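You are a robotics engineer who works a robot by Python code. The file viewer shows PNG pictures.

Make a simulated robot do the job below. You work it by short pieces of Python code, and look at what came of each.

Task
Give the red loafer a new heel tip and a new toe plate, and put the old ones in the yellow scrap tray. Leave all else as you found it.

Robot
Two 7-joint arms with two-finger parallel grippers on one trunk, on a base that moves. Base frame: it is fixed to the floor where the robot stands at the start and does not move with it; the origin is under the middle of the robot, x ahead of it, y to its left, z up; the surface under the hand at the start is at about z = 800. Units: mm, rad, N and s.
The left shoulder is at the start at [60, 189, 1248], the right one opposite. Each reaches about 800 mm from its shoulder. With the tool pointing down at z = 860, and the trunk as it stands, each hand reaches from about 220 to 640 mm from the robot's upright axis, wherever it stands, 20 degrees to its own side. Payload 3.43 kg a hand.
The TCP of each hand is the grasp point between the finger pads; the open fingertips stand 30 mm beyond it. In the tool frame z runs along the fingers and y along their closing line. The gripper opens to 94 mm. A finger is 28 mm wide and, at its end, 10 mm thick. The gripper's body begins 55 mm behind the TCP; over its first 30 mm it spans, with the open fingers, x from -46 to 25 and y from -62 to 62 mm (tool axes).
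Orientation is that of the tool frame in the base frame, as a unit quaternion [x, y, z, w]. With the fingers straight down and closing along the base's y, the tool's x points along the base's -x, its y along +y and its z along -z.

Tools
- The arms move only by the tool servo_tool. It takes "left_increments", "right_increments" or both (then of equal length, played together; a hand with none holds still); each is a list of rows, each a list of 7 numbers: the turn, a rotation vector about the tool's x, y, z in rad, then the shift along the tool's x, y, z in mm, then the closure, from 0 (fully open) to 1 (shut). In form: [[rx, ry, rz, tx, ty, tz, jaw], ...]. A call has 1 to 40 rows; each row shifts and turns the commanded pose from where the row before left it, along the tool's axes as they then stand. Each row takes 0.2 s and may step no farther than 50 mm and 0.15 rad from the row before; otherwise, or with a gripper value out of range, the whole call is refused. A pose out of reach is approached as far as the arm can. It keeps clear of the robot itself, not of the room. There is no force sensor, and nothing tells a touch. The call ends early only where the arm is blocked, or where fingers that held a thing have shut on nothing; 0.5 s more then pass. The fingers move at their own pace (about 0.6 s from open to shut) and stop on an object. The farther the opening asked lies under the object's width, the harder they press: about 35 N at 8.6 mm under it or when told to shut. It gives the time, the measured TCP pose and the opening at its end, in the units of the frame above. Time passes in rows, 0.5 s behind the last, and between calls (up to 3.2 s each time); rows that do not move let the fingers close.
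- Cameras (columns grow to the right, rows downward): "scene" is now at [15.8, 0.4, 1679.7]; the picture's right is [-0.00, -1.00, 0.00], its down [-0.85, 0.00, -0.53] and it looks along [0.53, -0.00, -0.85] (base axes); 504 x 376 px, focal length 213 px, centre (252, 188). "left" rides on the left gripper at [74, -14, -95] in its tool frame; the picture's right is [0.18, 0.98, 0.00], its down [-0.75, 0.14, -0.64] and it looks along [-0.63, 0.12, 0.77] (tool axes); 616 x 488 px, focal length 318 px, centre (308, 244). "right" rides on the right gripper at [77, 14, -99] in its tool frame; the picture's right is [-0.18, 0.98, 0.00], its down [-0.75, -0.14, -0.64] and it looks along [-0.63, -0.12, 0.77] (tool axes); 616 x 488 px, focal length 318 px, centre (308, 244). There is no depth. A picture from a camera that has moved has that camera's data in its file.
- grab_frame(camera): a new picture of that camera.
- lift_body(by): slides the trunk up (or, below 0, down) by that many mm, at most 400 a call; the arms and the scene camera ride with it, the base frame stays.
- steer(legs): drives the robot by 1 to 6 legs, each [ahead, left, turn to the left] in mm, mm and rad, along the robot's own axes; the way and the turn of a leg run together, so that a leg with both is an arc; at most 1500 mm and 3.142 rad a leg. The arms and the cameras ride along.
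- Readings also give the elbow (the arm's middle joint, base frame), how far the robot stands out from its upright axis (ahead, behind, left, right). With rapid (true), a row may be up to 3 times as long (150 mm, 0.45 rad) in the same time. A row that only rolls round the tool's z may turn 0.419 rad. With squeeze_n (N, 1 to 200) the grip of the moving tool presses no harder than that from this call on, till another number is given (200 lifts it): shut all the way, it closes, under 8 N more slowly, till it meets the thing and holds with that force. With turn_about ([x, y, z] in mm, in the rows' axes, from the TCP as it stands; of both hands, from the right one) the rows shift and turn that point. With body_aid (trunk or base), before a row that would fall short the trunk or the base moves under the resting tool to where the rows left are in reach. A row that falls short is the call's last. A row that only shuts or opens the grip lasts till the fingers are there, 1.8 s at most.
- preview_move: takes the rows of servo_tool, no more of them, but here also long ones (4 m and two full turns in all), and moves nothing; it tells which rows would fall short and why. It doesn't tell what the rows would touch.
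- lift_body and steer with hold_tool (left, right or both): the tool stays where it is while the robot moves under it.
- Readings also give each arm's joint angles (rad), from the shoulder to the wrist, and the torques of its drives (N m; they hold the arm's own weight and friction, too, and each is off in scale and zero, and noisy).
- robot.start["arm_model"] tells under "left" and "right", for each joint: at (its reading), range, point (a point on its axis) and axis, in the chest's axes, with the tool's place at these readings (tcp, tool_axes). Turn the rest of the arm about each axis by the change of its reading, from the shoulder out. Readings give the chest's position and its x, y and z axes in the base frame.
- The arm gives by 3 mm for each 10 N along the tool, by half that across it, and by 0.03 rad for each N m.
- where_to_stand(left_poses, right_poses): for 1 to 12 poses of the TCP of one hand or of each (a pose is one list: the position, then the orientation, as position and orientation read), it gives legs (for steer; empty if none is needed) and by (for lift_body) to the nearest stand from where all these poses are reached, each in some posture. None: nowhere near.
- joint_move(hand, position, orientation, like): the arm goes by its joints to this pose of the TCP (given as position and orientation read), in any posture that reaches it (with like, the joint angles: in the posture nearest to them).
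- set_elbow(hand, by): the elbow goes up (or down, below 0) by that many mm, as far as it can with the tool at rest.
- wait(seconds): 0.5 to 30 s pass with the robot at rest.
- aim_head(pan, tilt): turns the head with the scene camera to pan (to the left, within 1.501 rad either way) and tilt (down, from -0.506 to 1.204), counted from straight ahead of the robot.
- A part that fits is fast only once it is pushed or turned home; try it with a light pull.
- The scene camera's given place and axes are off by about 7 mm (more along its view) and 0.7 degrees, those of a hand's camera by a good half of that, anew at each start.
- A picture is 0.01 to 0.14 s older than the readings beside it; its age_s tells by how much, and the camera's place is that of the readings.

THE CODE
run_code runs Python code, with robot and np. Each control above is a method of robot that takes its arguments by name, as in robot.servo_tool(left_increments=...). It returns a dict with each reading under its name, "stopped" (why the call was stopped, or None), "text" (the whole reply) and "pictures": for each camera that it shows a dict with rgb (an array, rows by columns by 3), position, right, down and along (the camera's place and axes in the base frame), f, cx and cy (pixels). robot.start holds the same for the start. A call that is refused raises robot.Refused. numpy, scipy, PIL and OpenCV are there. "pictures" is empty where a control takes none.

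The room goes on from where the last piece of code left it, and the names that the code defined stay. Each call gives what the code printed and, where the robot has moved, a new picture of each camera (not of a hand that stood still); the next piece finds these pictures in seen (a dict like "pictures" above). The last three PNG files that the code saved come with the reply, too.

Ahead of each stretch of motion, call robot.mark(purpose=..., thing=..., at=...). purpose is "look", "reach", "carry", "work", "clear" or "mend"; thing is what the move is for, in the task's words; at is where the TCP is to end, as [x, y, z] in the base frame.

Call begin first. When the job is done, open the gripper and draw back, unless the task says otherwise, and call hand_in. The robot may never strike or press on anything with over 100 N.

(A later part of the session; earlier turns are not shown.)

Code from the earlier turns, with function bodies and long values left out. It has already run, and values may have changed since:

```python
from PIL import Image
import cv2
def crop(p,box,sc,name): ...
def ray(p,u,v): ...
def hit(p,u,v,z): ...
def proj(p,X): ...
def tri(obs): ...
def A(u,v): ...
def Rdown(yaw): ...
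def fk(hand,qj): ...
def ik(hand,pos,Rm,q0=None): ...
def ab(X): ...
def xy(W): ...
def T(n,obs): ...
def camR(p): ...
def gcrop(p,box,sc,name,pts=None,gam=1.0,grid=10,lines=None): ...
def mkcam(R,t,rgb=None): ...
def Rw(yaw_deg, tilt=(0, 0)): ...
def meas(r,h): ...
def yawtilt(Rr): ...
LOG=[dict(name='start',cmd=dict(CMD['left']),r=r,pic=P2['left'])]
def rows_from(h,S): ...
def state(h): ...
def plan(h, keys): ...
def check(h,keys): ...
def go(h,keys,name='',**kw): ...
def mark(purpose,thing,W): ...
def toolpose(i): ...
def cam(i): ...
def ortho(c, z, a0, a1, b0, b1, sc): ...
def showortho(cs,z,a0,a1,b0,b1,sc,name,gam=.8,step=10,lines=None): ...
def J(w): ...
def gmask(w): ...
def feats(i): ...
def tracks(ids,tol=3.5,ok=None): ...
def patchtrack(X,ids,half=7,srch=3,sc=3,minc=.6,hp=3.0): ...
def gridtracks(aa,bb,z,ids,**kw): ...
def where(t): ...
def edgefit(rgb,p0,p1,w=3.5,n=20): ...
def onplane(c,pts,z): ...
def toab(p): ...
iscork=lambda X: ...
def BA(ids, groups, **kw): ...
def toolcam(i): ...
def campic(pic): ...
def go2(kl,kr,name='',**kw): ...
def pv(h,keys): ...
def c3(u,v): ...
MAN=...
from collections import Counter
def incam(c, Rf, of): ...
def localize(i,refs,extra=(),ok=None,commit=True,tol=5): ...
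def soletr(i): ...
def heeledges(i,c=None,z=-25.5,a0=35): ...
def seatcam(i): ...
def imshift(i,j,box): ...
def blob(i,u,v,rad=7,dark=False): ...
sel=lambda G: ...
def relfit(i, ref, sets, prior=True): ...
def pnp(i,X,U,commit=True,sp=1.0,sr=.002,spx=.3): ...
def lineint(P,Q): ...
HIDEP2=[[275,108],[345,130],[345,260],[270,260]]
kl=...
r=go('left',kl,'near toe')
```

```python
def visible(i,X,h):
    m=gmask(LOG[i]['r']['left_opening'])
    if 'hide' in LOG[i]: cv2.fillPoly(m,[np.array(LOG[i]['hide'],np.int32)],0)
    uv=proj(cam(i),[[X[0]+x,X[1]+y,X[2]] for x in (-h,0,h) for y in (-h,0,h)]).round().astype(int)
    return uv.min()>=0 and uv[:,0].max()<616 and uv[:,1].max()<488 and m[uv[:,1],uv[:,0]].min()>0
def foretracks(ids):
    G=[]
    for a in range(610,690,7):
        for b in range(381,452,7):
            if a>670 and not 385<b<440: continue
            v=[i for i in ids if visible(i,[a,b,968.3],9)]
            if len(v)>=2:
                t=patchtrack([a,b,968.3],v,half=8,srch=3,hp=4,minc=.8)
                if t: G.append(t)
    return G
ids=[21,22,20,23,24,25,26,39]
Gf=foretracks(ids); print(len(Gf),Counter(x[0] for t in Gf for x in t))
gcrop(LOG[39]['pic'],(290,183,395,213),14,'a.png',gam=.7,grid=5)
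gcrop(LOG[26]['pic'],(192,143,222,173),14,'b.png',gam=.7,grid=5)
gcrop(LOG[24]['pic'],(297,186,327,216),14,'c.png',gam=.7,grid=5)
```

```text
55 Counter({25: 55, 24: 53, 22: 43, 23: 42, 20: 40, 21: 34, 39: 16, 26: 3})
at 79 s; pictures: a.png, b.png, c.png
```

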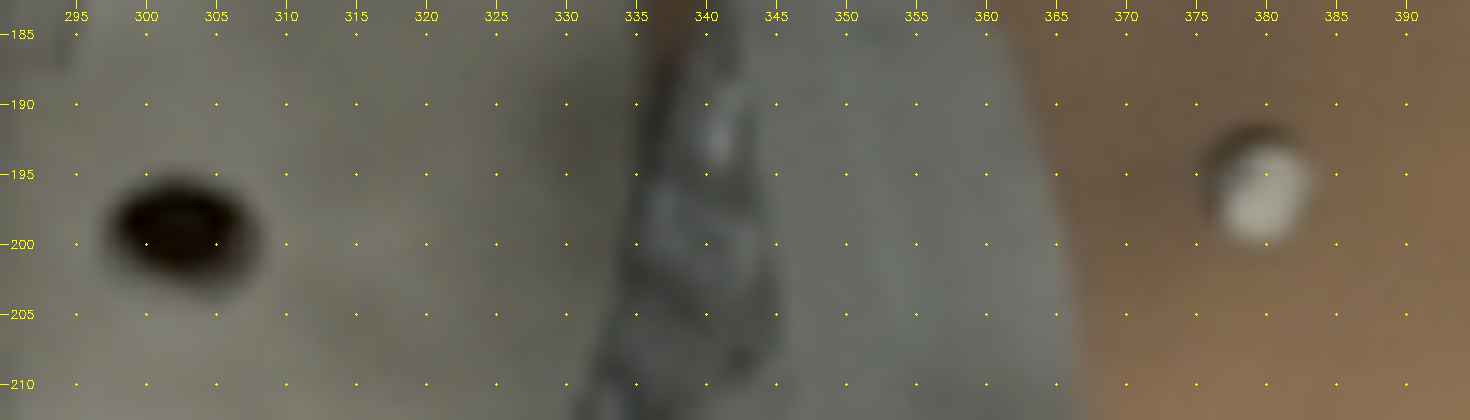

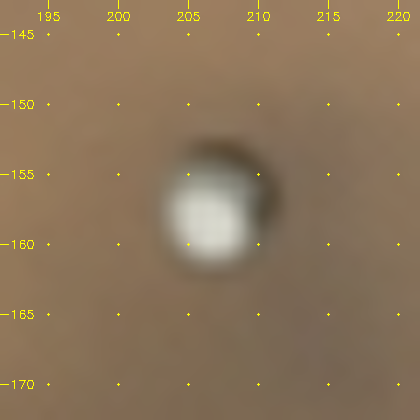

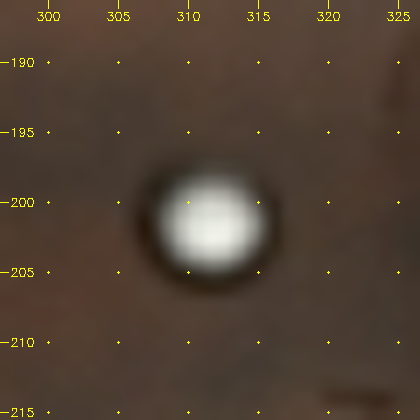

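```python
PIN=[(21,309.6,177.8),(23,312.8,203.0),(24,311.7,201.5),(26,206.5,158.2),(39,379.8,196.8),blob(22,313,198,6)]
out=BA(ids,[(Gf,True),([PIN],False),([[x for x in MAN['bolt near R'] if x[0] in ids]+[blob(26,484,99,9)],MAN['bolt far R']],False)],fixt=True,nocmd=(23,24))
ZS=np.median(out[0][:,2]); print(tri([(cam(i),u,v) for i,u,v in PIN]),ZS)
PINW=where(PIN)
def intool(i,X): pt,Rt=toolpose(i); return Rdown(0).apply(Rt.inv().apply(np.array(X)-pt))
print('pin in 24',intool(24,PINW),'sole under tip in 23/24',intool(23,[688,409,ZS]),intool(24,[692,409,ZS]))
print('pin in 39',intool(39,PINW))
print('hole',hit(toolcam(39),302.7,199.5,-30.3))
# old plate's straight edge direction, and the new one's in the hand
for i in (21,22,23):
    c=cam(i); F=onplane(c,edgefit(c['rgb'],proj(c,[694.3,376,ZS+3]),proj(c,[694.3,443,ZS+3]),w=3,n=30),ZS+3); print(i,np.degrees(-np.polyfit(F[:,1],F[:,0],1)[0]),F[:,0].mean())
```

```text
med err 0.0756491990823207 cal rot deg [ 0.048 -0.367  0.309] +- [0.106 0.076 0.19 ] t [  82.8   -14.05 -104.4 ] +- [0.01 0.01 0.01] off [ 1.376  0.598 -0.014] [-0.001 -0.     0.001]
21 fit-cmd [0.79 0.94 0.2 ] [-0.001 -0.001 -0.001] meas [0.4 1.1 0.9] [-0.003 -0.001 -0.   ] pic [ 1.3  0.1 -0.2] [-0.004 -0.002 -0.001]
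22 fit-cmd [ 1.51  0.66 -0.25] [ 0.001 -0.001  0.001] meas [ 2.4  0.8 -0.3] [ 0.003 -0.004 -0.   ] pic [ 0.3 -0.3 -0.2] [0.003 0.001 0.   ]
20 fit-cmd [ 1.6   1.05 -0.46] [-0.     0.001  0.004] meas [2.  1.3 0.1] [0.001 0.001 0.001] pic [ 2.   0.7 -0.6] [-0.002  0.001  0.002]
23 fit-cmd [1.57 0.13 2.6 ] [ 0.002 -0.001 -0.   ] meas [1.5 0.8 2.6] [ 0.002 -0.003 -0.   ] pic [1.9 1.1 2.1] [ 0.002 -0.     0.   ]
24 fit-cmd [1.1  0.77 0.42] [ 0.003 -0.003  0.   ] meas [-0.   1.   1.1] [ 0.004 -0.004 -0.   ] pic [ 0.5 -0.6  0.9] [ 0.004 -0.001  0.001]
25 fit-cmd [1.42 0.07 0.02] [ 0.003 -0.001 -0.002] meas [ 1.3  0.7 -1.1] [ 0.003 -0.001 -0.   ] pic [ 0.8 -0.2 -0.2] [ 0.003 -0.001 -0.   ]
26 fit-cmd [1.22 0.23 0.82] [-0.004 -0.001  0.001] meas [1.4 1.1 0.6] [-0.004 -0.002 -0.002] pic [ 0.7 -1.2  0.7] [-0.003  0.001  0.001]
39 fit-cmd [ 1.87  0.71 -0.42] [-0.003  0.001  0.004] meas [ 3.1  1.7 -0.2] [-0.003  0.002  0.005] pic [ 3.   0.8 -0.3] [-0.003 -0.001  0.006]
plane 0 55 z 967.5193491517047 median 967.5794127295464
(array([705.322, 410.253, 970.414]), [array([ 0. , -0.2]), array([-0.2, -0. ]), array([-0.1, -0. ]), array([-0.2,  0.2]), array([-0.4, -0. ]), array([0.1, 0. ])]) 967.5794127295464
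pin in 24 [  0.378   2.494 -29.582] sole under tip in 23/24 [ -0.259  20.464 -32.136] [ -0.929  15.84  -32.271]
pin in 39 [ -0.637  39.495 -43.127]
hole [  0.469  -1.963 -30.3  ]
21 -0.2622078165281881 693.8632668087902
22 -0.00708316990325651 694.1877124165707
23 -0.16235678065596515 694.0514974675332
at 79 s; pictures: none, as the robot has not moved
```

```python
r=go('left',[(3,dict(p=[701,410,1011],yaw=-90.35,tilt=[0,.003])),(3,dict(p=[705.6,410.1,1005]))],'over pin'); LOG[40]['hide']=HIDEP2
def refit(i,refs=(39,26,21,22,20)):
    X=[];U=[]
    for ref in refs:
        for a in range(606,690,6):
            for b in range(381,456,6):
                if a>668 and not 388<b<443: continue
                P_=[a,b,ZS]
                if visible(i,P_,9) and visible(ref,P_,9):
                    t=patchtrack(P_,[ref,i],half=8,srch=2,hp=4,minc=.8)
                    if t: X.append(P_);U.append(t[1][1:])
    import io,contextlib
    with contextlib.redirect_stdout(io.StringIO()): pnp(i,X,U,spx=.3)
    pt,Rt=toolpose(i); e=proj(cam(i),np.array(X))-U
    print(i,'n',len(X),'med',np.median(abs(e)).round(2),'pose',pt,np.array(yawtilt(Rt)),'fit-cmd',pt-LOG[i]['cmd']['p'],'pin in tool',intool(i,PINW))
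refit(40,(39,)); refit(40)
gcrop(LOG[40]['pic'],(260,90,380,270),6,'a.png',gam=.6)
showortho([cam(39),cam(40)],ZS,650,740,350,470,6,'b.png',gam=.55)
```

```text
40 over pin t 80.8 stopped None cmd [ 705.6   410.1  1005.    -90.35] meas [ 706.353  411.65  1004.9  ] [-90.31   -0.001  -0.002] open 26.4 tq [0.44, -15.05, -9.07, -3.23, -0.01, -0.01, -0.03]
40 n 36 med 0.2 pose [ 707.12   410.54  1004.855] [-90.476  -0.001  -0.002] fit-cmd [ 1.52   0.44  -0.145] pin in tool [  0.255  -1.877 -34.437]
40 n 217 med 0.21 pose [ 706.871  410.142 1003.909] [-90.569  -0.002   0.001] fit-cmd [ 1.271  0.042 -1.091] pin in tool [ -0.166  -1.504 -33.497]
at 81 s; pictures: scene, left, a.png, b.png
```

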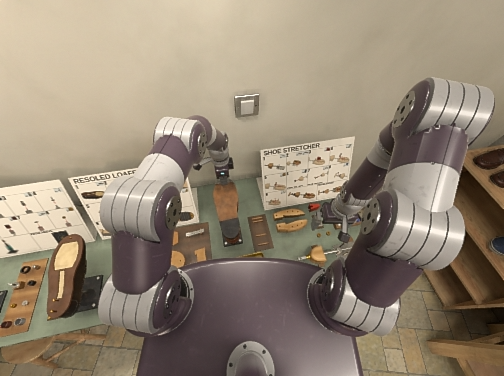

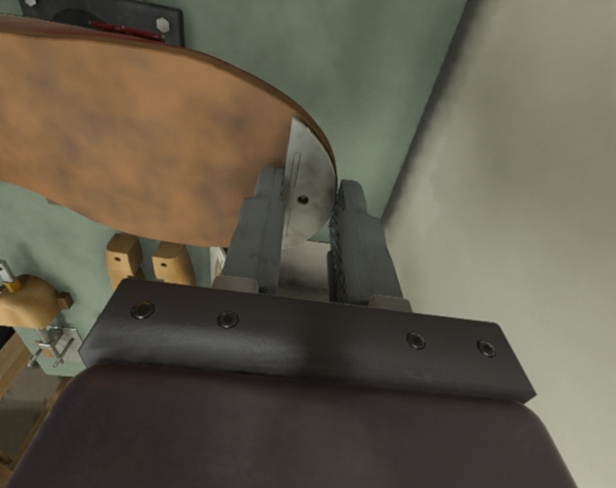

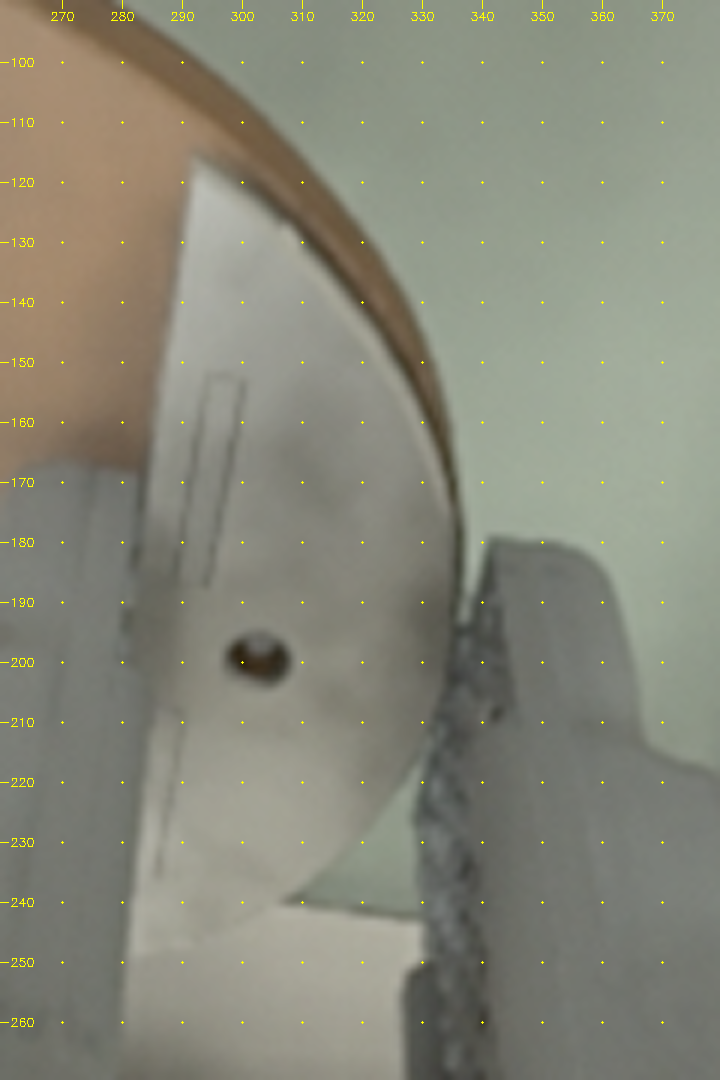

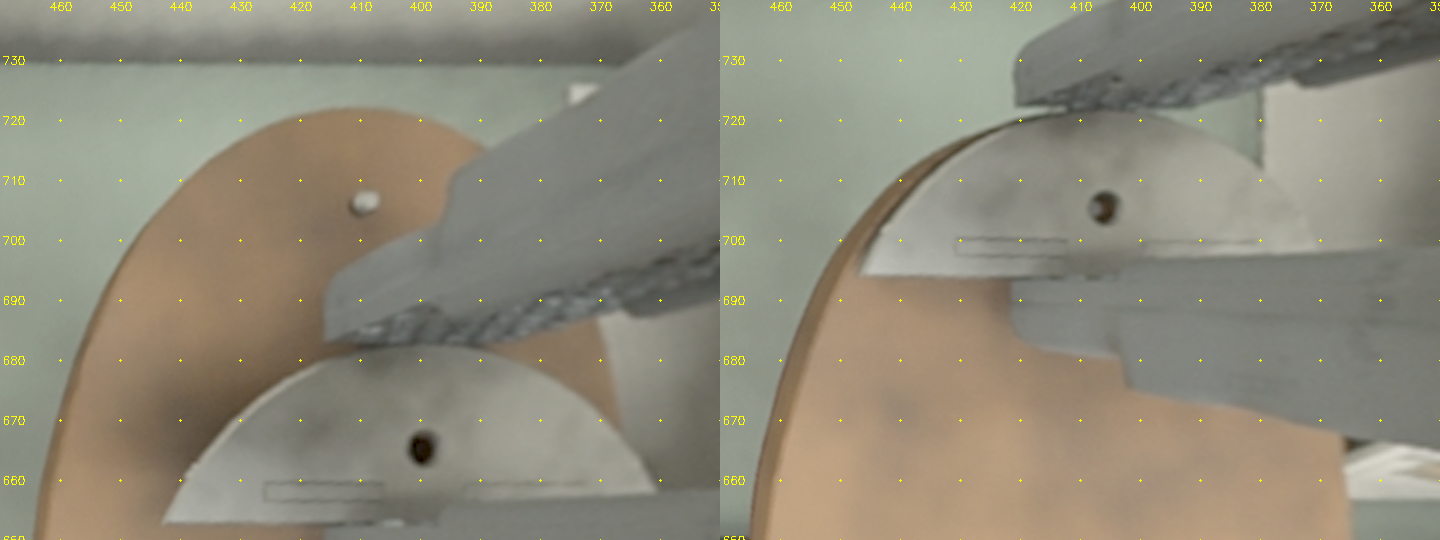

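```python
mark('work','new toe plate',[707.2,410.7,1000.8])
r=go('left',[(4,dict(p=[705.7,410.35,998],yaw=-90.05,tilt=[0,.004]))],'press plate'); LOG[41]['hide']=HIDEP2
refit(41,(39,)); refit(41,(39,40))
gcrop(LOG[41]['pic'],(260,90,380,270),6,'a.png',gam=.6)
```

```text
41 press plate t 81.7 stopped None cmd [705.7  410.35 998.   -90.05] meas [707.955 411.466 999.2  ] [-89.897  -0.003   0.002] open 26.4 tq [0.78, -13.11, -7.17, -1.97, -0.31, -0.04, 0.03]
41 n 36 med 0.24 pose [ 707.691  410.429 1000.558] [-89.908  -0.003   0.002] fit-cmd [1.991 0.079 2.558] pin in tool [  0.068  -2.303 -30.15 ]
41 n 163 med 0.14 pose [707.329 410.062 999.882] [-89.979  -0.004   0.003] fit-cmd [ 1.629 -0.288  1.882] pin in tool [ -0.322  -1.91  -29.473]
at 82 s; pictures: scene, left, a.png
```

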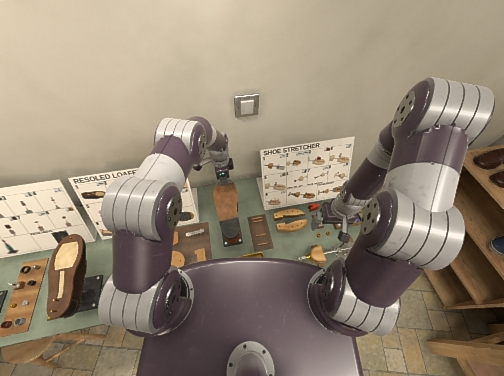

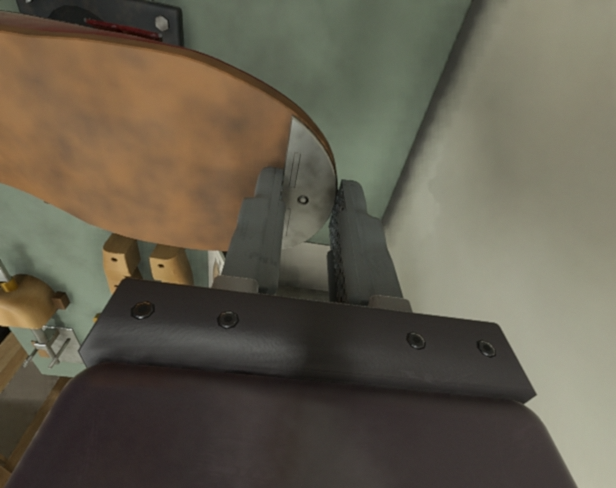

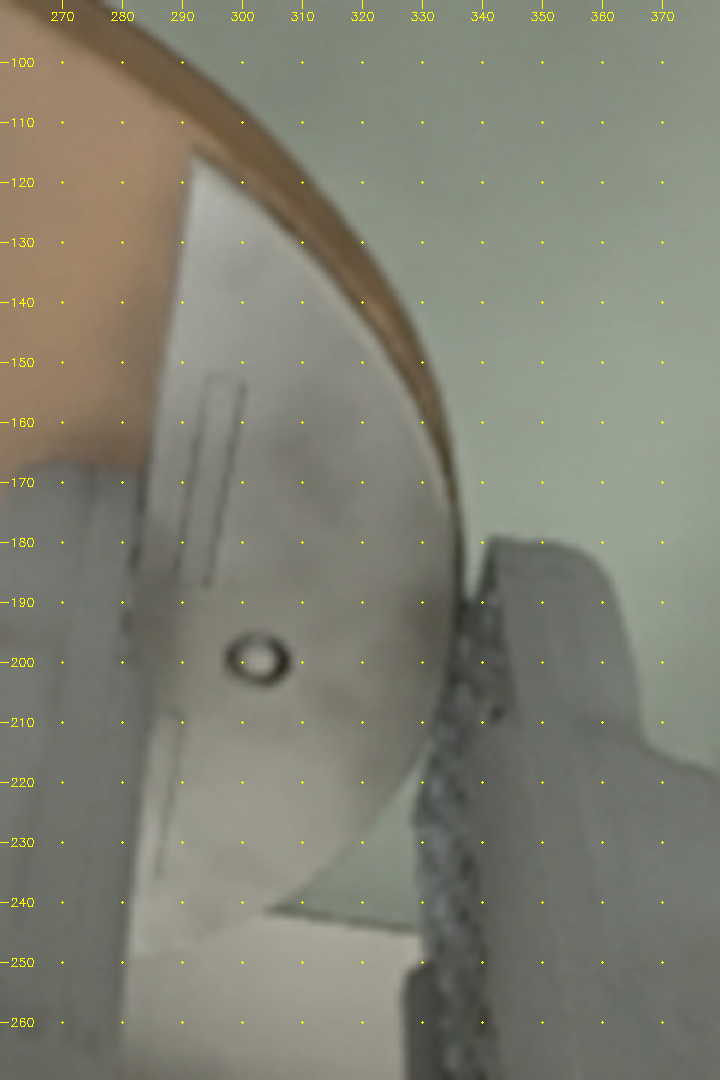

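```python
r=go('left',[(4,dict(p=[705.6,410.45,992]))],'press plate home'); LOG[42]['hide']=HIDEP2
refit(42,(41,))
def shifts(i,j):
    for n,bx in dict(sole=(120,90,220,190),edge=(255,70,300,104),corner=(284,112,306,135),hole=(294,191,312,209),bolt=(150,8,190,40),wood=(150,245,190,278)).items():
        try: print(n,imshift(i,j,bx),end='; ')
        except Exception as e: print(n,'fail',end='; ')
    print()
shifts(40,41); shifts(41,42)
gcrop(LOG[42]['pic'],(260,90,380,270),6,'a.png',gam=.6)
```

```text
42 press plate home t 82.8 stopped None cmd [705.6  410.45 992.   -90.05] meas [707.823 411.519 999.   ] [-89.897  -0.004  -0.002] open 26.4 tq [-0.05, -6.47, -3.58, -0.74, -0.07, -0.41, 0.05]
Traceback (most recent call last):
  File "code74", line 14, in refit
    with contextlib.redirect_stdout(io.StringIO()): pnp(i,X,U,spx=.3)
                                                    ~~~^^^^^^^^^^^^^^
  File "code63", line 9, in pnp
    sol=least_squares(f,np.zeros(6),loss='soft_l1')
  File "code63", line 7, in f
    pt,Rt=pose(x); e=(proj(mkcam((Rt*CAL['R']).as_matrix(),pt+Rt.apply(CAL['t'])),X)-U).ravel()/spx
                      ~~~~^^^^^^^^^^^^^^^^^^^^^^^^^^^^^^^^^^^^^^^^^^^^^^^^^^^^^^^^^^
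  File "code2", line 9, in proj
    d=np.array(X,float)-p['position']; z=d@p['along']
      ~~~~~~~~~~~~~~~~~^~~~~~~~~~~~~~
ValueError: operands could not be broadcast together with shapes (0,) (3,)
at 83 s; pictures: scene
```

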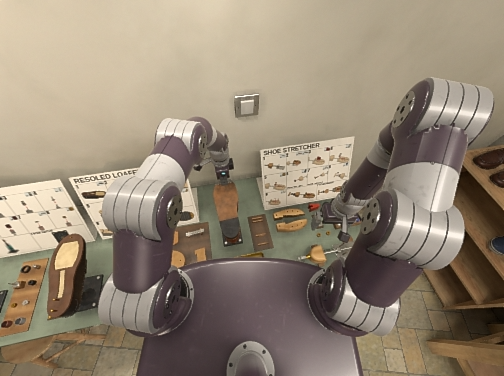

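```python
LOG[42]['fit']=toolpose(41); refit(42,(41,))
def shifts(i,j):
    for n,bx in dict(sole=(120,90,220,190),edge=(255,70,300,104),corner=(284,112,306,135),hole=(294,191,312,209),bolt=(150,8,190,40),wood=(150,245,190,278)).items():
        try: print(n,imshift(i,j,bx),end='; ')
        except Exception as e: print(n,'fail',end='; ')
    print()
shifts(40,41); shifts(41,42)
def side(idx,box,sc,name,gam=.6):
    ims=[]
    for i in idx:
        gcrop(LOG[i]['pic'],box,sc,name,gam=gam); ims.append(np.array(Image.open(name)))
    Image.fromarray(np.hstack(ims)).save(name)
side((41,42),(260,90,380,270),6,'a.png')
```

```text
42 n 125 med 0.11 pose [707.272 409.896 999.541] [-90.064  -0.004  -0.001] fit-cmd [ 1.672 -0.554  7.541] pin in tool [ -0.465  -1.974 -29.124]
sole (0.83, array([-3.74,  1.84])); edge (0.99, array([-1.72,  0.35])); corner (0.96, array([-0.01,  0.21])); hole (0.64, array([0.02, 0.6 ])); bolt (0.96, array([-1.21, -1.45])); wood (0.96, array([-2.66,  1.07])); 
sole (0.87, array([-0.59,  0.46])); edge (1.0, array([-0.4 , -0.14])); corner (1.0, array([-0.02,  0.11])); hole (0.98, array([0.13, 0.17])); bolt (0.94, array([-1.22, -0.07])); wood (0.99, array([-0.99,  0.42]));
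at 83 s; pictures: a.png
```

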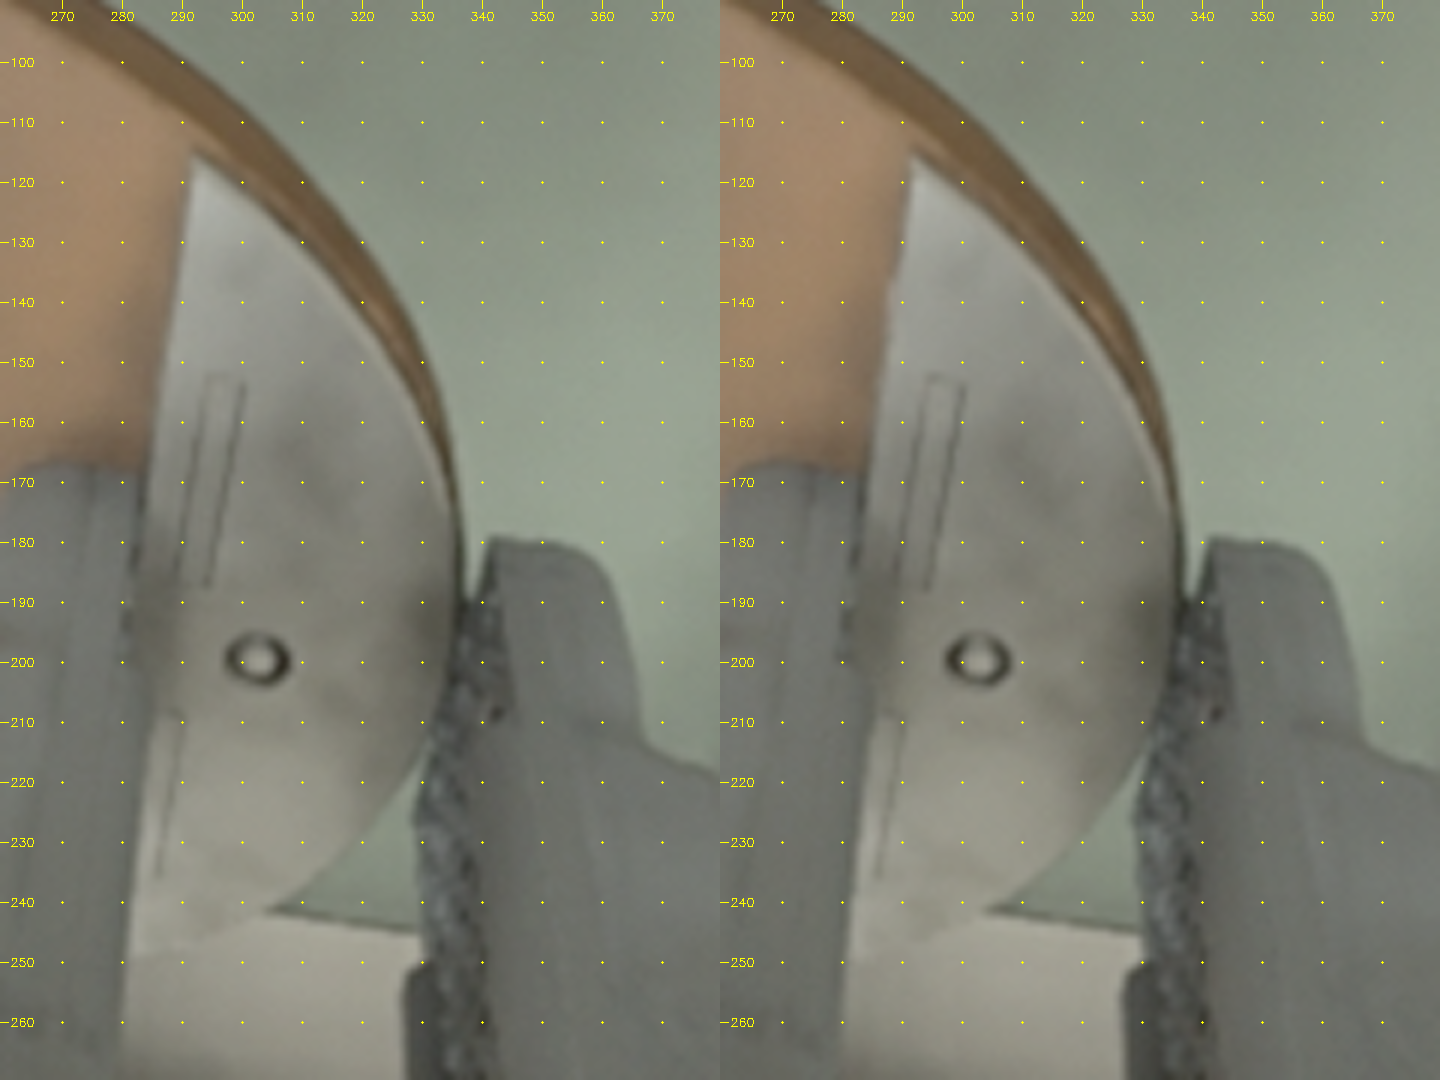

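```python
r=go('left',[(4,dict(p=[705.7,410.35,1002.0]))],'light pull plate'); LOG[43]['hide']=HIDEP2
LOG[43]['fit']=toolpose(41); refit(43,(41,)); shifts(41,43); shifts(42,43)
side((42,43),(260,90,380,270),6,'a.png')
```

```text
43 light pull plate t 83.8 stopped None cmd [ 705.7   410.35 1002.    -90.05] meas [707.823 411.519 999.1  ] [-89.897  -0.004  -0.002] open 26.4 tq [0.7, -16.97, -9.77, -3.14, -0.2, 0.67, 0.03]
43 n 125 med 0.12 pose [707.351 409.952 999.778] [-90.062  -0.003  -0.001] fit-cmd [ 1.651 -0.398 -2.222] pin in tool [ -0.386  -2.06  -29.361]
sole (0.87, array([-0.61,  0.33])); edge (1.0, array([-0.45, -0.17])); corner (1.0, array([-0.04,  0.18])); hole (0.98, array([0.13, 0.18])); bolt (0.94, array([-1.18, -0.07])); wood (0.99, array([-0.92,  0.38])); 
sole (0.86, array([-0.01, -0.12])); edge (1.0, array([0.06, 0.01])); corner (1.0, array([0.01, 0.06])); hole (1.0, array([0.02, 0.02])); bolt (1.0, array([0.07, 0.04])); wood (1.0, array([ 0.08, -0.05]));
at 84 s; pictures: scene, a.png
```

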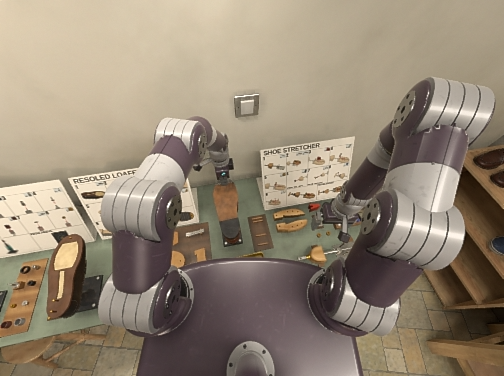

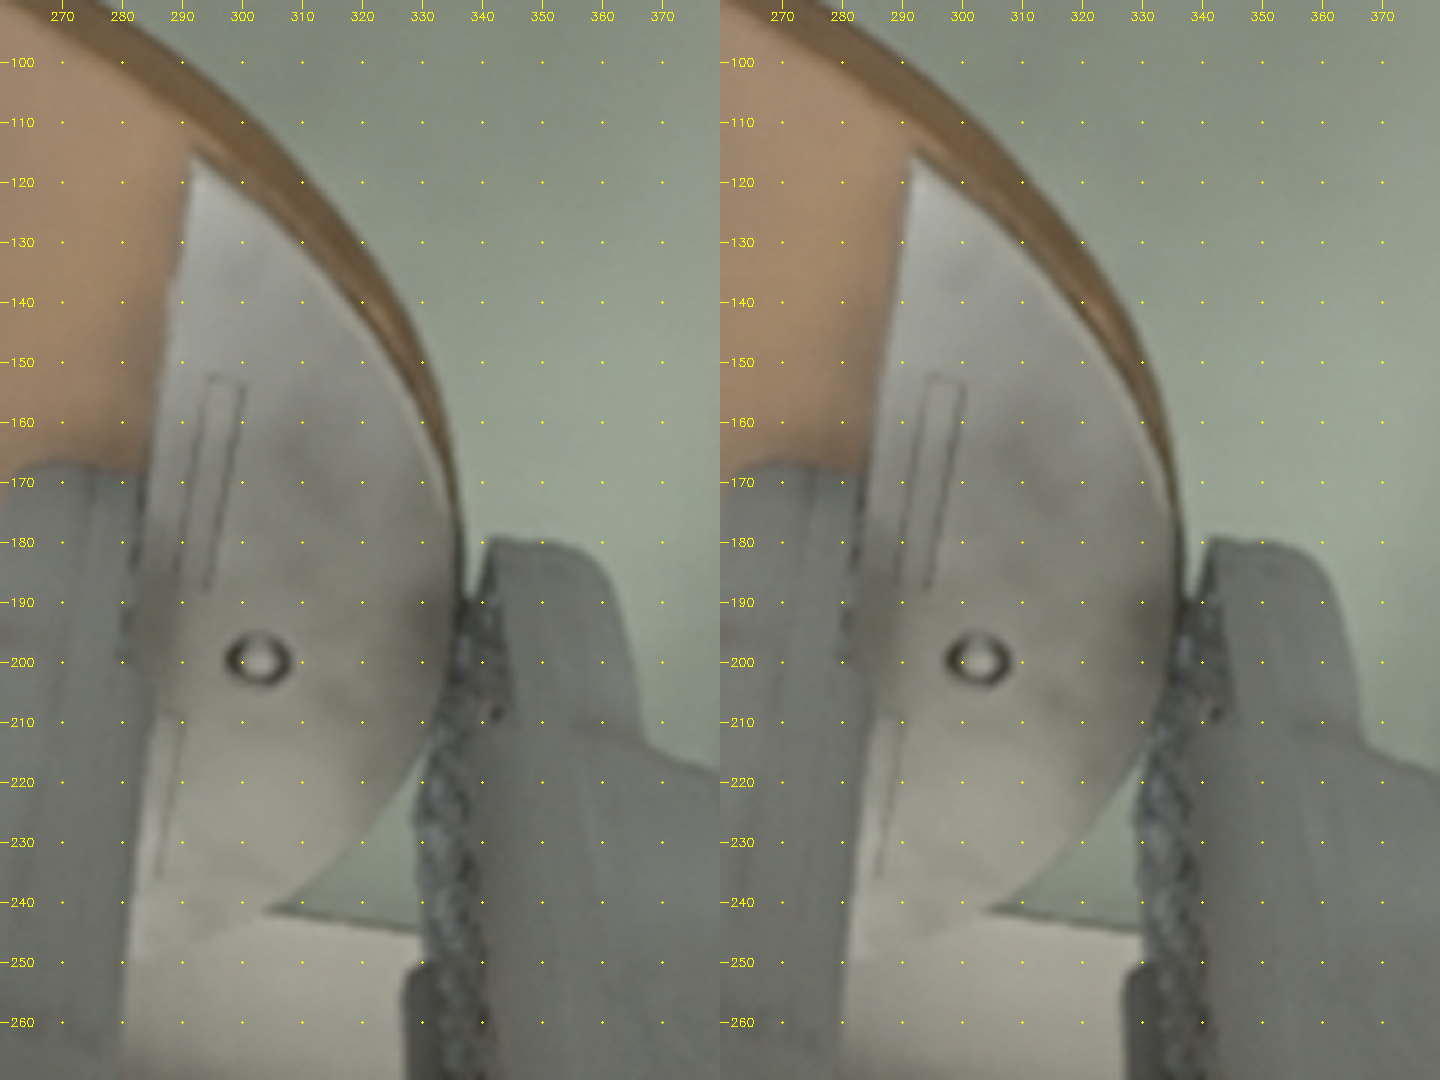

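```python
mark('clear','new toe plate',[695,411,1028])
r=go('left',[(2,dict(p=[705.7,410.35,1000.0])),(2,dict(jaw=J(40))),(2,dict(p=[704,410.4,1014],jaw=J(56))),(2,dict(p=[694,411,1028],jaw=J(74)))],'let go plate')
refit(44,(39,40,41))
showortho([cam(21),cam(44)],ZS+3,670,740,360,460,7,'b.png',gam=.55)
ims=[]
for i,bx in ((20,(540,105,580,140)),(39,(30,168,70,203)),(26,(460,235,500,270))):
    gcrop(LOG[i]['pic'],bx,12,'a.png',gam=.55,grid=5); ims.append(np.array(Image.open('a.png')))
Image.fromarray(np.hstack(ims)).save('a.png')
```

```text
44 let go plate t 86.1 stopped None cmd [ 694.    411.   1028.    -90.05] meas [ 696.098  411.715 1027.   ] [-89.897  -0.003  -0.001] open 74.1 tq [0.17, -14.01, -9.44, -3.72, -0.02, 0.07, -0.05]
44 n 158 med 0.26 pose [ 694.916  412.292 1027.326] [-89.828  -0.003  -0.002] fit-cmd [ 0.916  1.292 -0.674] pin in tool [  1.89   10.309 -56.934]
at 86 s; pictures: scene, left, b.png, a.png
```

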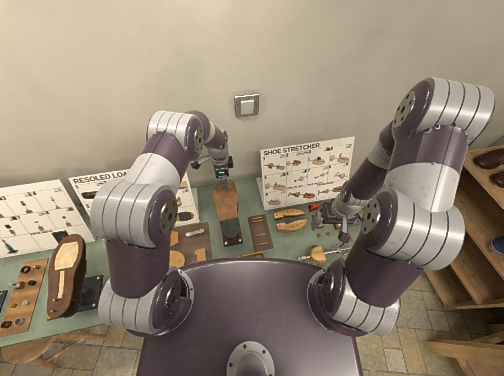

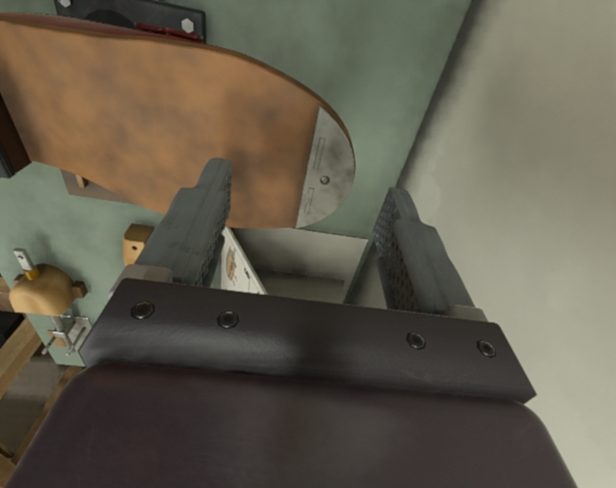

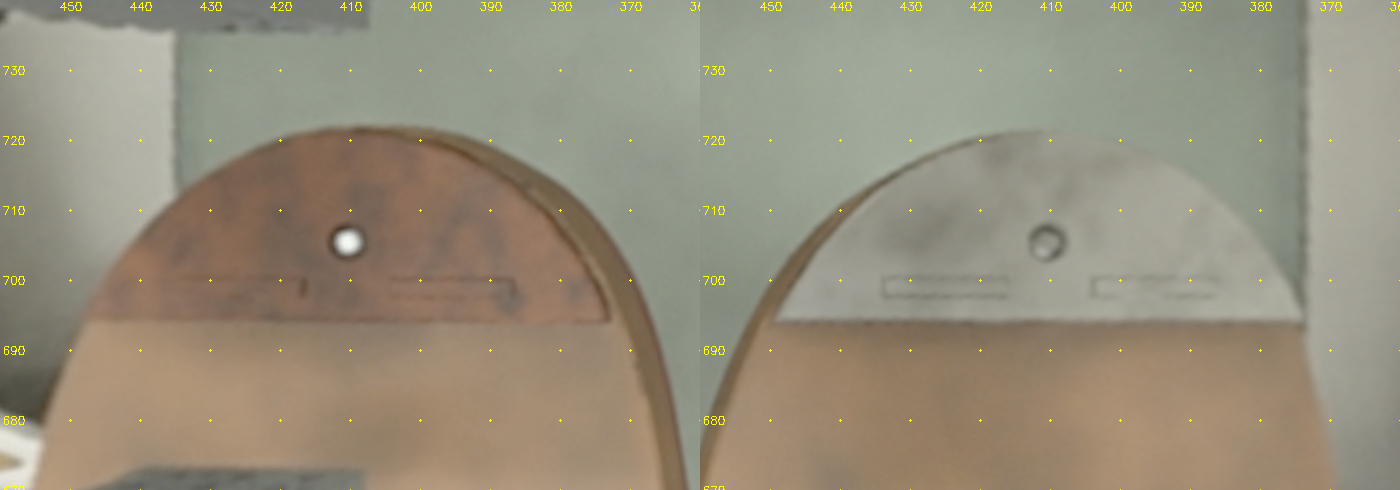

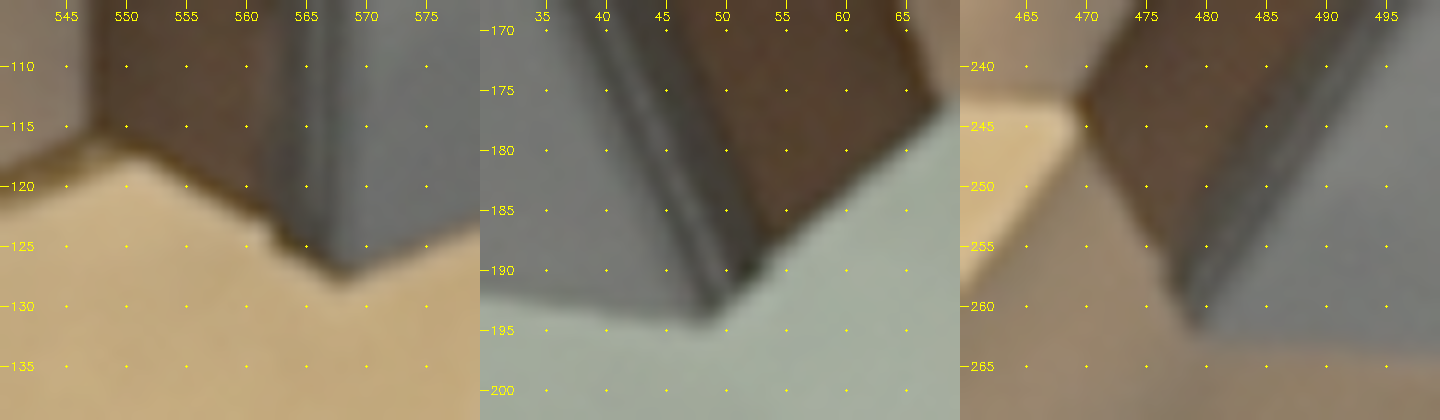

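```python
mark('reach','new heel tip',[492.3,414.3,999.5])
kl=[(6,dict(p=[505,413.8,1024],yaw=-88,tilt=[.002,.001],jaw=J(86))),(2,dict(p=[491.2,413.8,1010]))]
S=check('left',kl)
r=go('left',kl,'above heel again')
showortho([toolcam(45)],970.9-toolpose(45)[0][2],-50,50,-55,55,7,'b.png',gam=.55)
```

```text
8 rows; max turn 0.008658105625663805 max step 44.09123528848604
every row is in reach
45 above heel again t 88.1 stopped None cmd [ 491.2  413.8 1010.   -88. ] meas [ 491.837  413.601 1010.8  ] [-88.149   0.004   0.002] open 85.7 tq [-0.25, -8.26, -7.33, -1.61, 0.09, 0.07, -0.08]
at 88 s; pictures: scene, left, b.png
```

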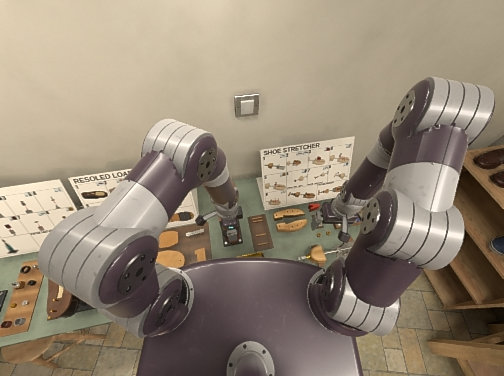

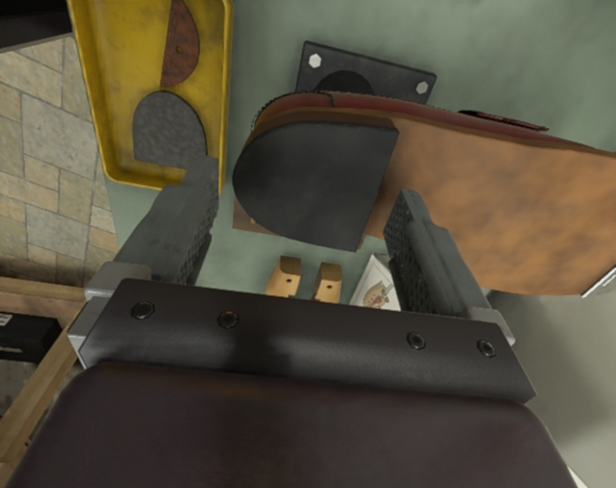

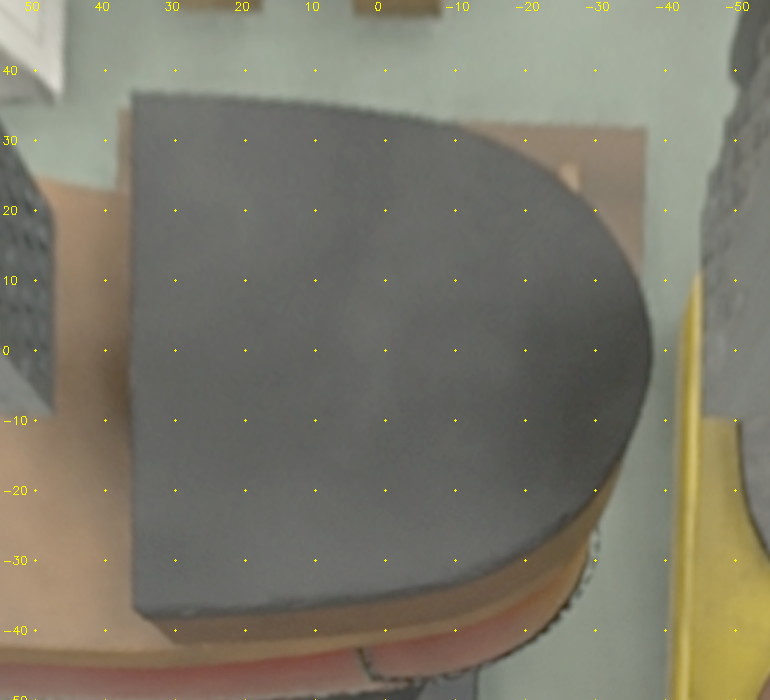

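```python
r=go('left',[(3,dict(p=[490.0,413.9,999.2],yaw=-87.85,jaw=J(82))),(1,dict(jaw=1.0))],'grip heel tip')
mark('work','new heel tip',[491,414.3,1001.5])
r=go('left',[(3,dict(dp=[0,0,2.6]))],'light pull heel')
for n,bx in dict(sole=(430,150,520,230),strap=(455,104,550,140),stitch=(315,88,345,118),tipedge=(270,125,390,150),bolt=(300,42,335,75),tray=(125,80,215,150)).items():
    try: print(n,imshift(46,47,bx))
    except Exception as e: print(n,'fail')
side((46,47),(280,35,430,175),5,'a.png',gam=.5)
```

```text
46 grip heel tip t 89.9 stopped None cmd [490.   413.9  999.2  -87.85] meas [491.273 414.665 998.3  ] [-87.671   0.006   0.001] open 73.7 tq [0.12, -9.41, -7.62, -1.34, 0.01, 0.0, -0.09]
47 light pull heel t 90.9 stopped None cmd [ 490.    413.9  1001.8   -87.85] meas [491.549 414.021 999.   ] [-87.737   0.005   0.008] open 73.7 tq [0.27, -10.55, -7.55, -0.92, 0.04, 0.07, 0.0]
sole (0.98, array([ 0.05, -0.04]))
strap (1.0, array([-0.16, -0.01]))
stitch (0.98, array([0.29, 0.08]))
tipedge (0.99, array([0.04, 0.03]))
bolt (1.0, array([1.11, 0.36]))
tray (0.96, array([2.64, 0.14]))
at 91 s; pictures: scene, left, a.png
```

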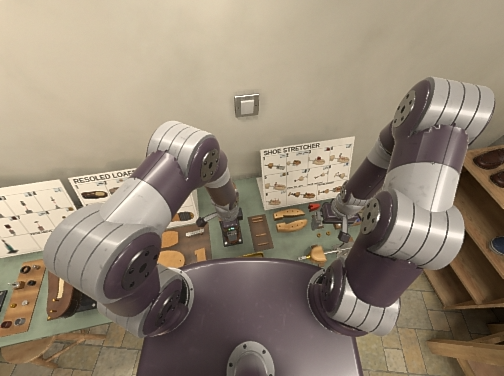

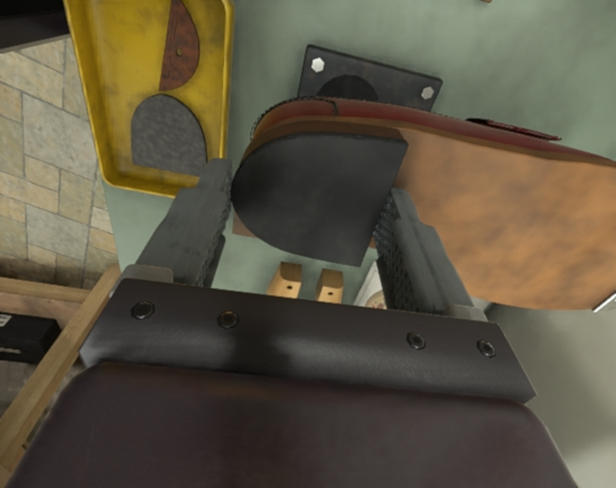

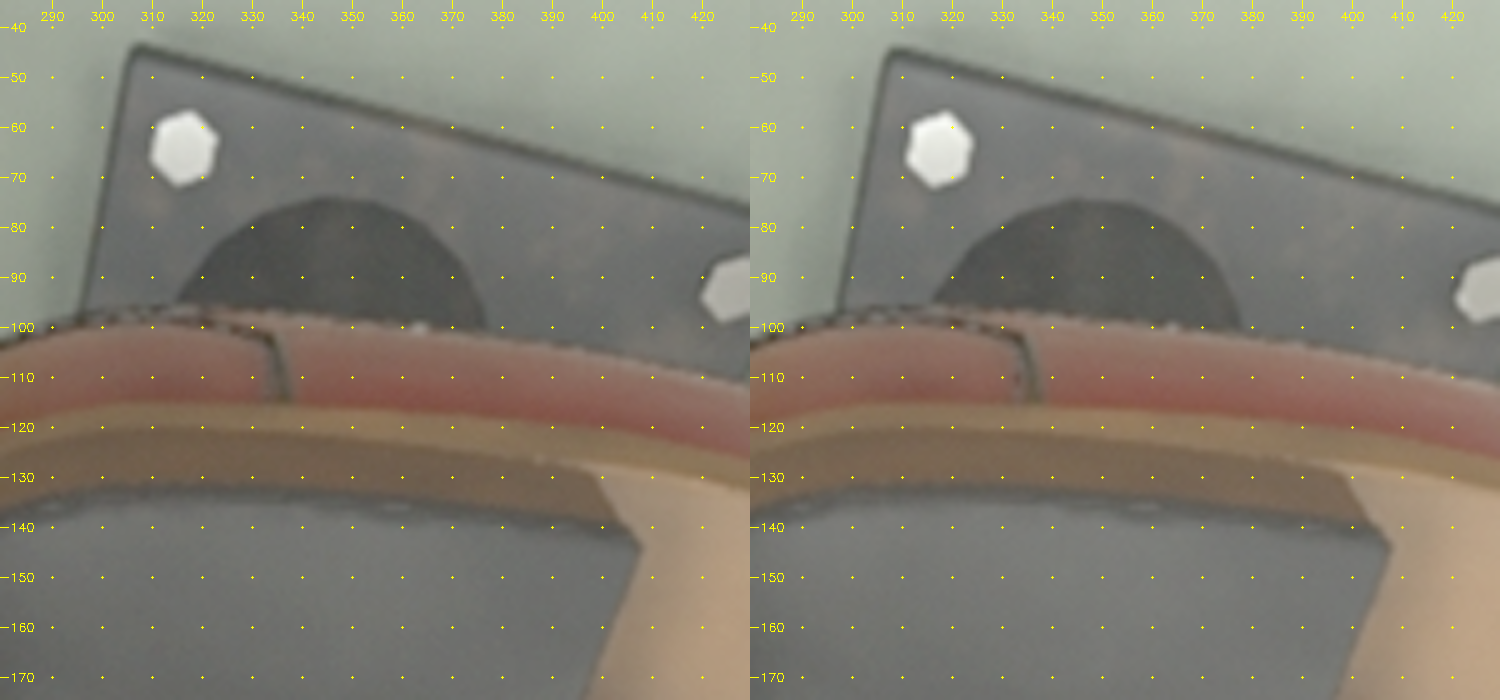

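```python
mark('clear','new heel tip',[560,470,1115])
kl=[(2,dict(dp=[0,0,-3.2])),(2,dict(jaw=J(88))),(3,dict(p=[494,417,1035],jaw=0)),(4,dict(p=[560,470,1115]))]
S=check('left',kl)
r=go('left',kl,'draw back'); print(r['text'])
gcrop(LOG[-1]['pic'],(0,0,616,300),2.3,'a.png',gam=.7,grid=0)
gcrop(robot.grab_frame(camera='scene')['pictures']['scene'],(130,130,350,270),6,'b.png',gam=.9,grid=0)
```

```text
11 rows; max turn 0.0 max step 39.26271415717593
every row is in reach
48 draw back t 94.5 stopped None cmd [ 560.    470.   1115.    -87.85] meas [ 559.196  471.194 1112.6  ] [-87.83    0.001   0.002] open 92.0 tq [0.1, -8.41, -8.14, -3.15, -0.01, 0.06, 0.03]
t: 94.5
left_position: [699.6, 212.8, 1112.6]
left_orientation: [0.824, 0.566, 0.0, -0.001]
left_opening: 92.0
left_joint angles: [-0.154, 0.016, 0.89, 1.733, 0.0, 0.504, -1.176]
left_joint torques: [0.1, -8.41, -8.14, -3.15, -0.01, 0.06, 0.03]
left_elbow: [585.1, 323.4, 1541.4]
right_position: [410.7, -88.3, 1051.3]
right_orientation: [0.297, 0.955, -0.001, -0.002]
right_opening: 93.9
right_joint angles: [0.332, 0.485, 0.375, 2.279, -0.243, 0.002, -0.089]
right_joint torques: [1.02, -9.23, -5.71, -0.19, -0.05, -0.01, -0.13]
right_elbow: [387.3, -55.4, 1528.4]
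left joints allow a turn about the tool's z of: [1.745, -4.189]
trunk travel left (down, up): [-886.0, 104.0]
robot x, y, heading: [315.3, 307.5, -0.61]
stands out: [430.0, 265.0, 265.0, 334.0]
chest position: [319.3, 304.9, 1308.6]
chest axes: [[0.8217, -0.5699, -0.0012], [0.5699, 0.8217, 0.0004], [0.0007, -0.001, 1.0]]
head pan, tilt: [-0.003, 1.009]
at 94 s; pictures: scene, left, a.png, b.png
```

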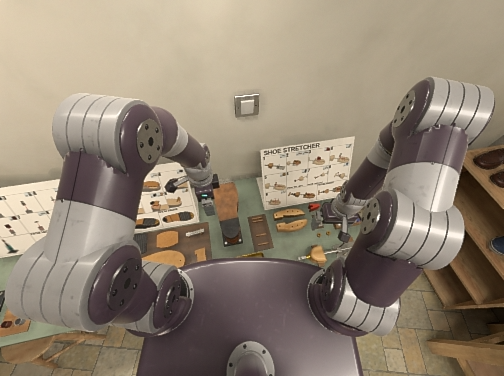

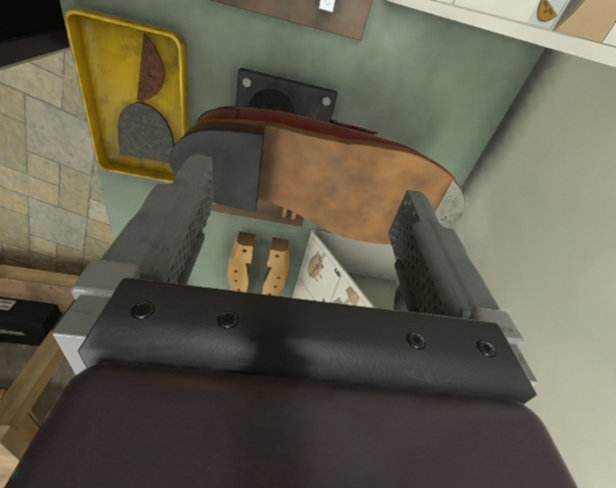

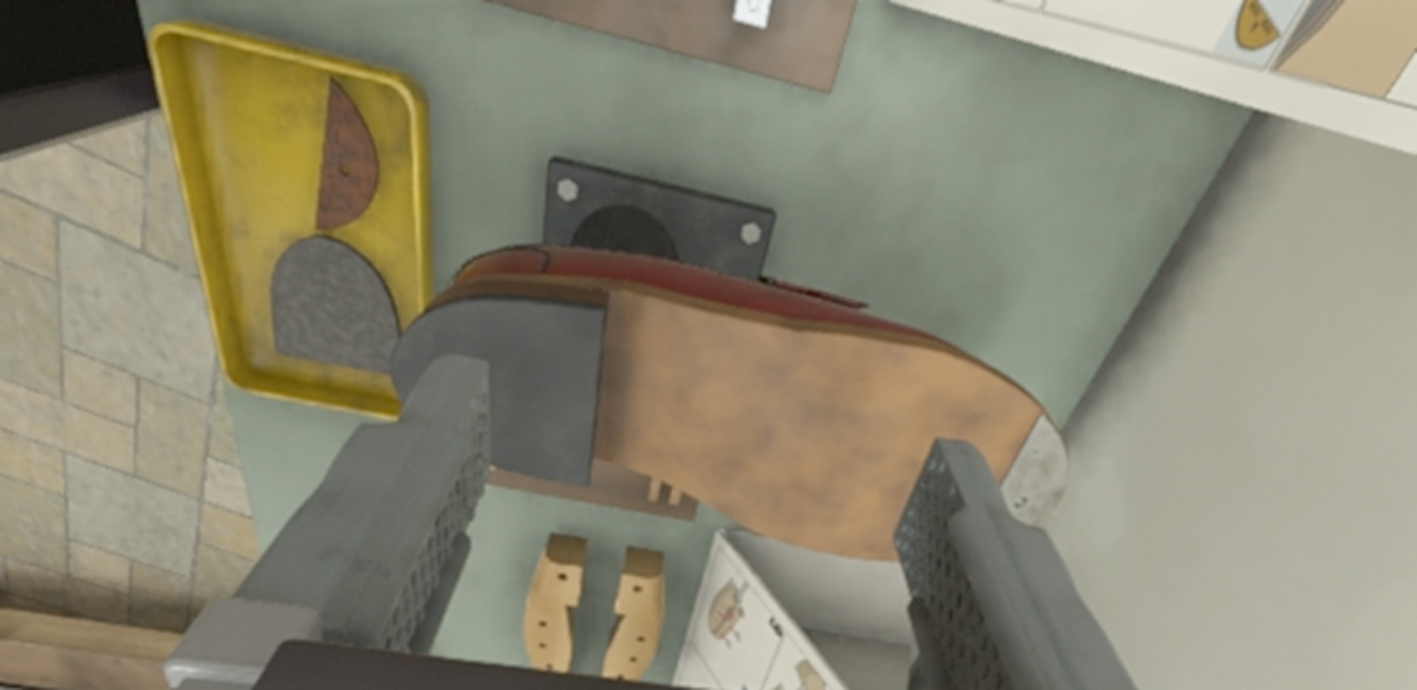

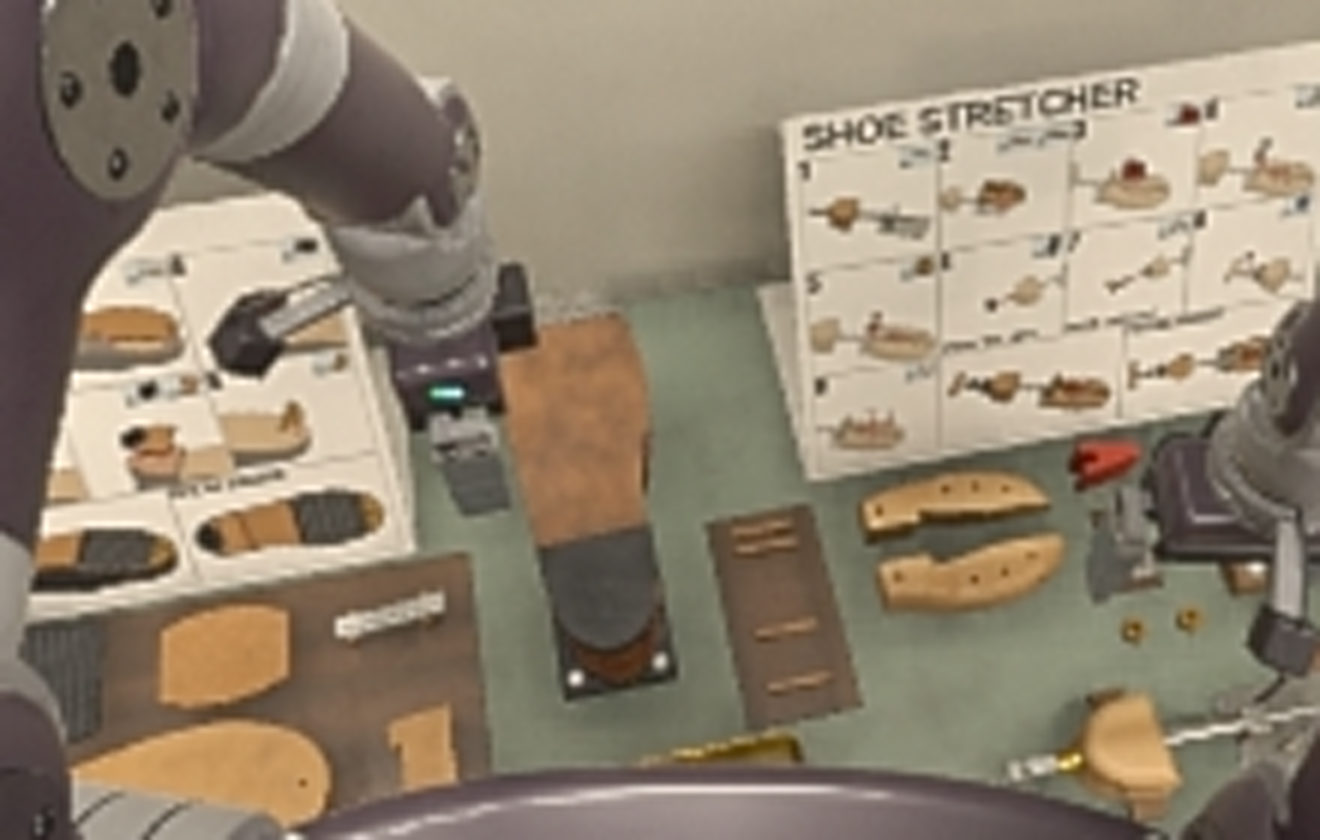

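Request:
hand_in()

```text
Handed in.
```

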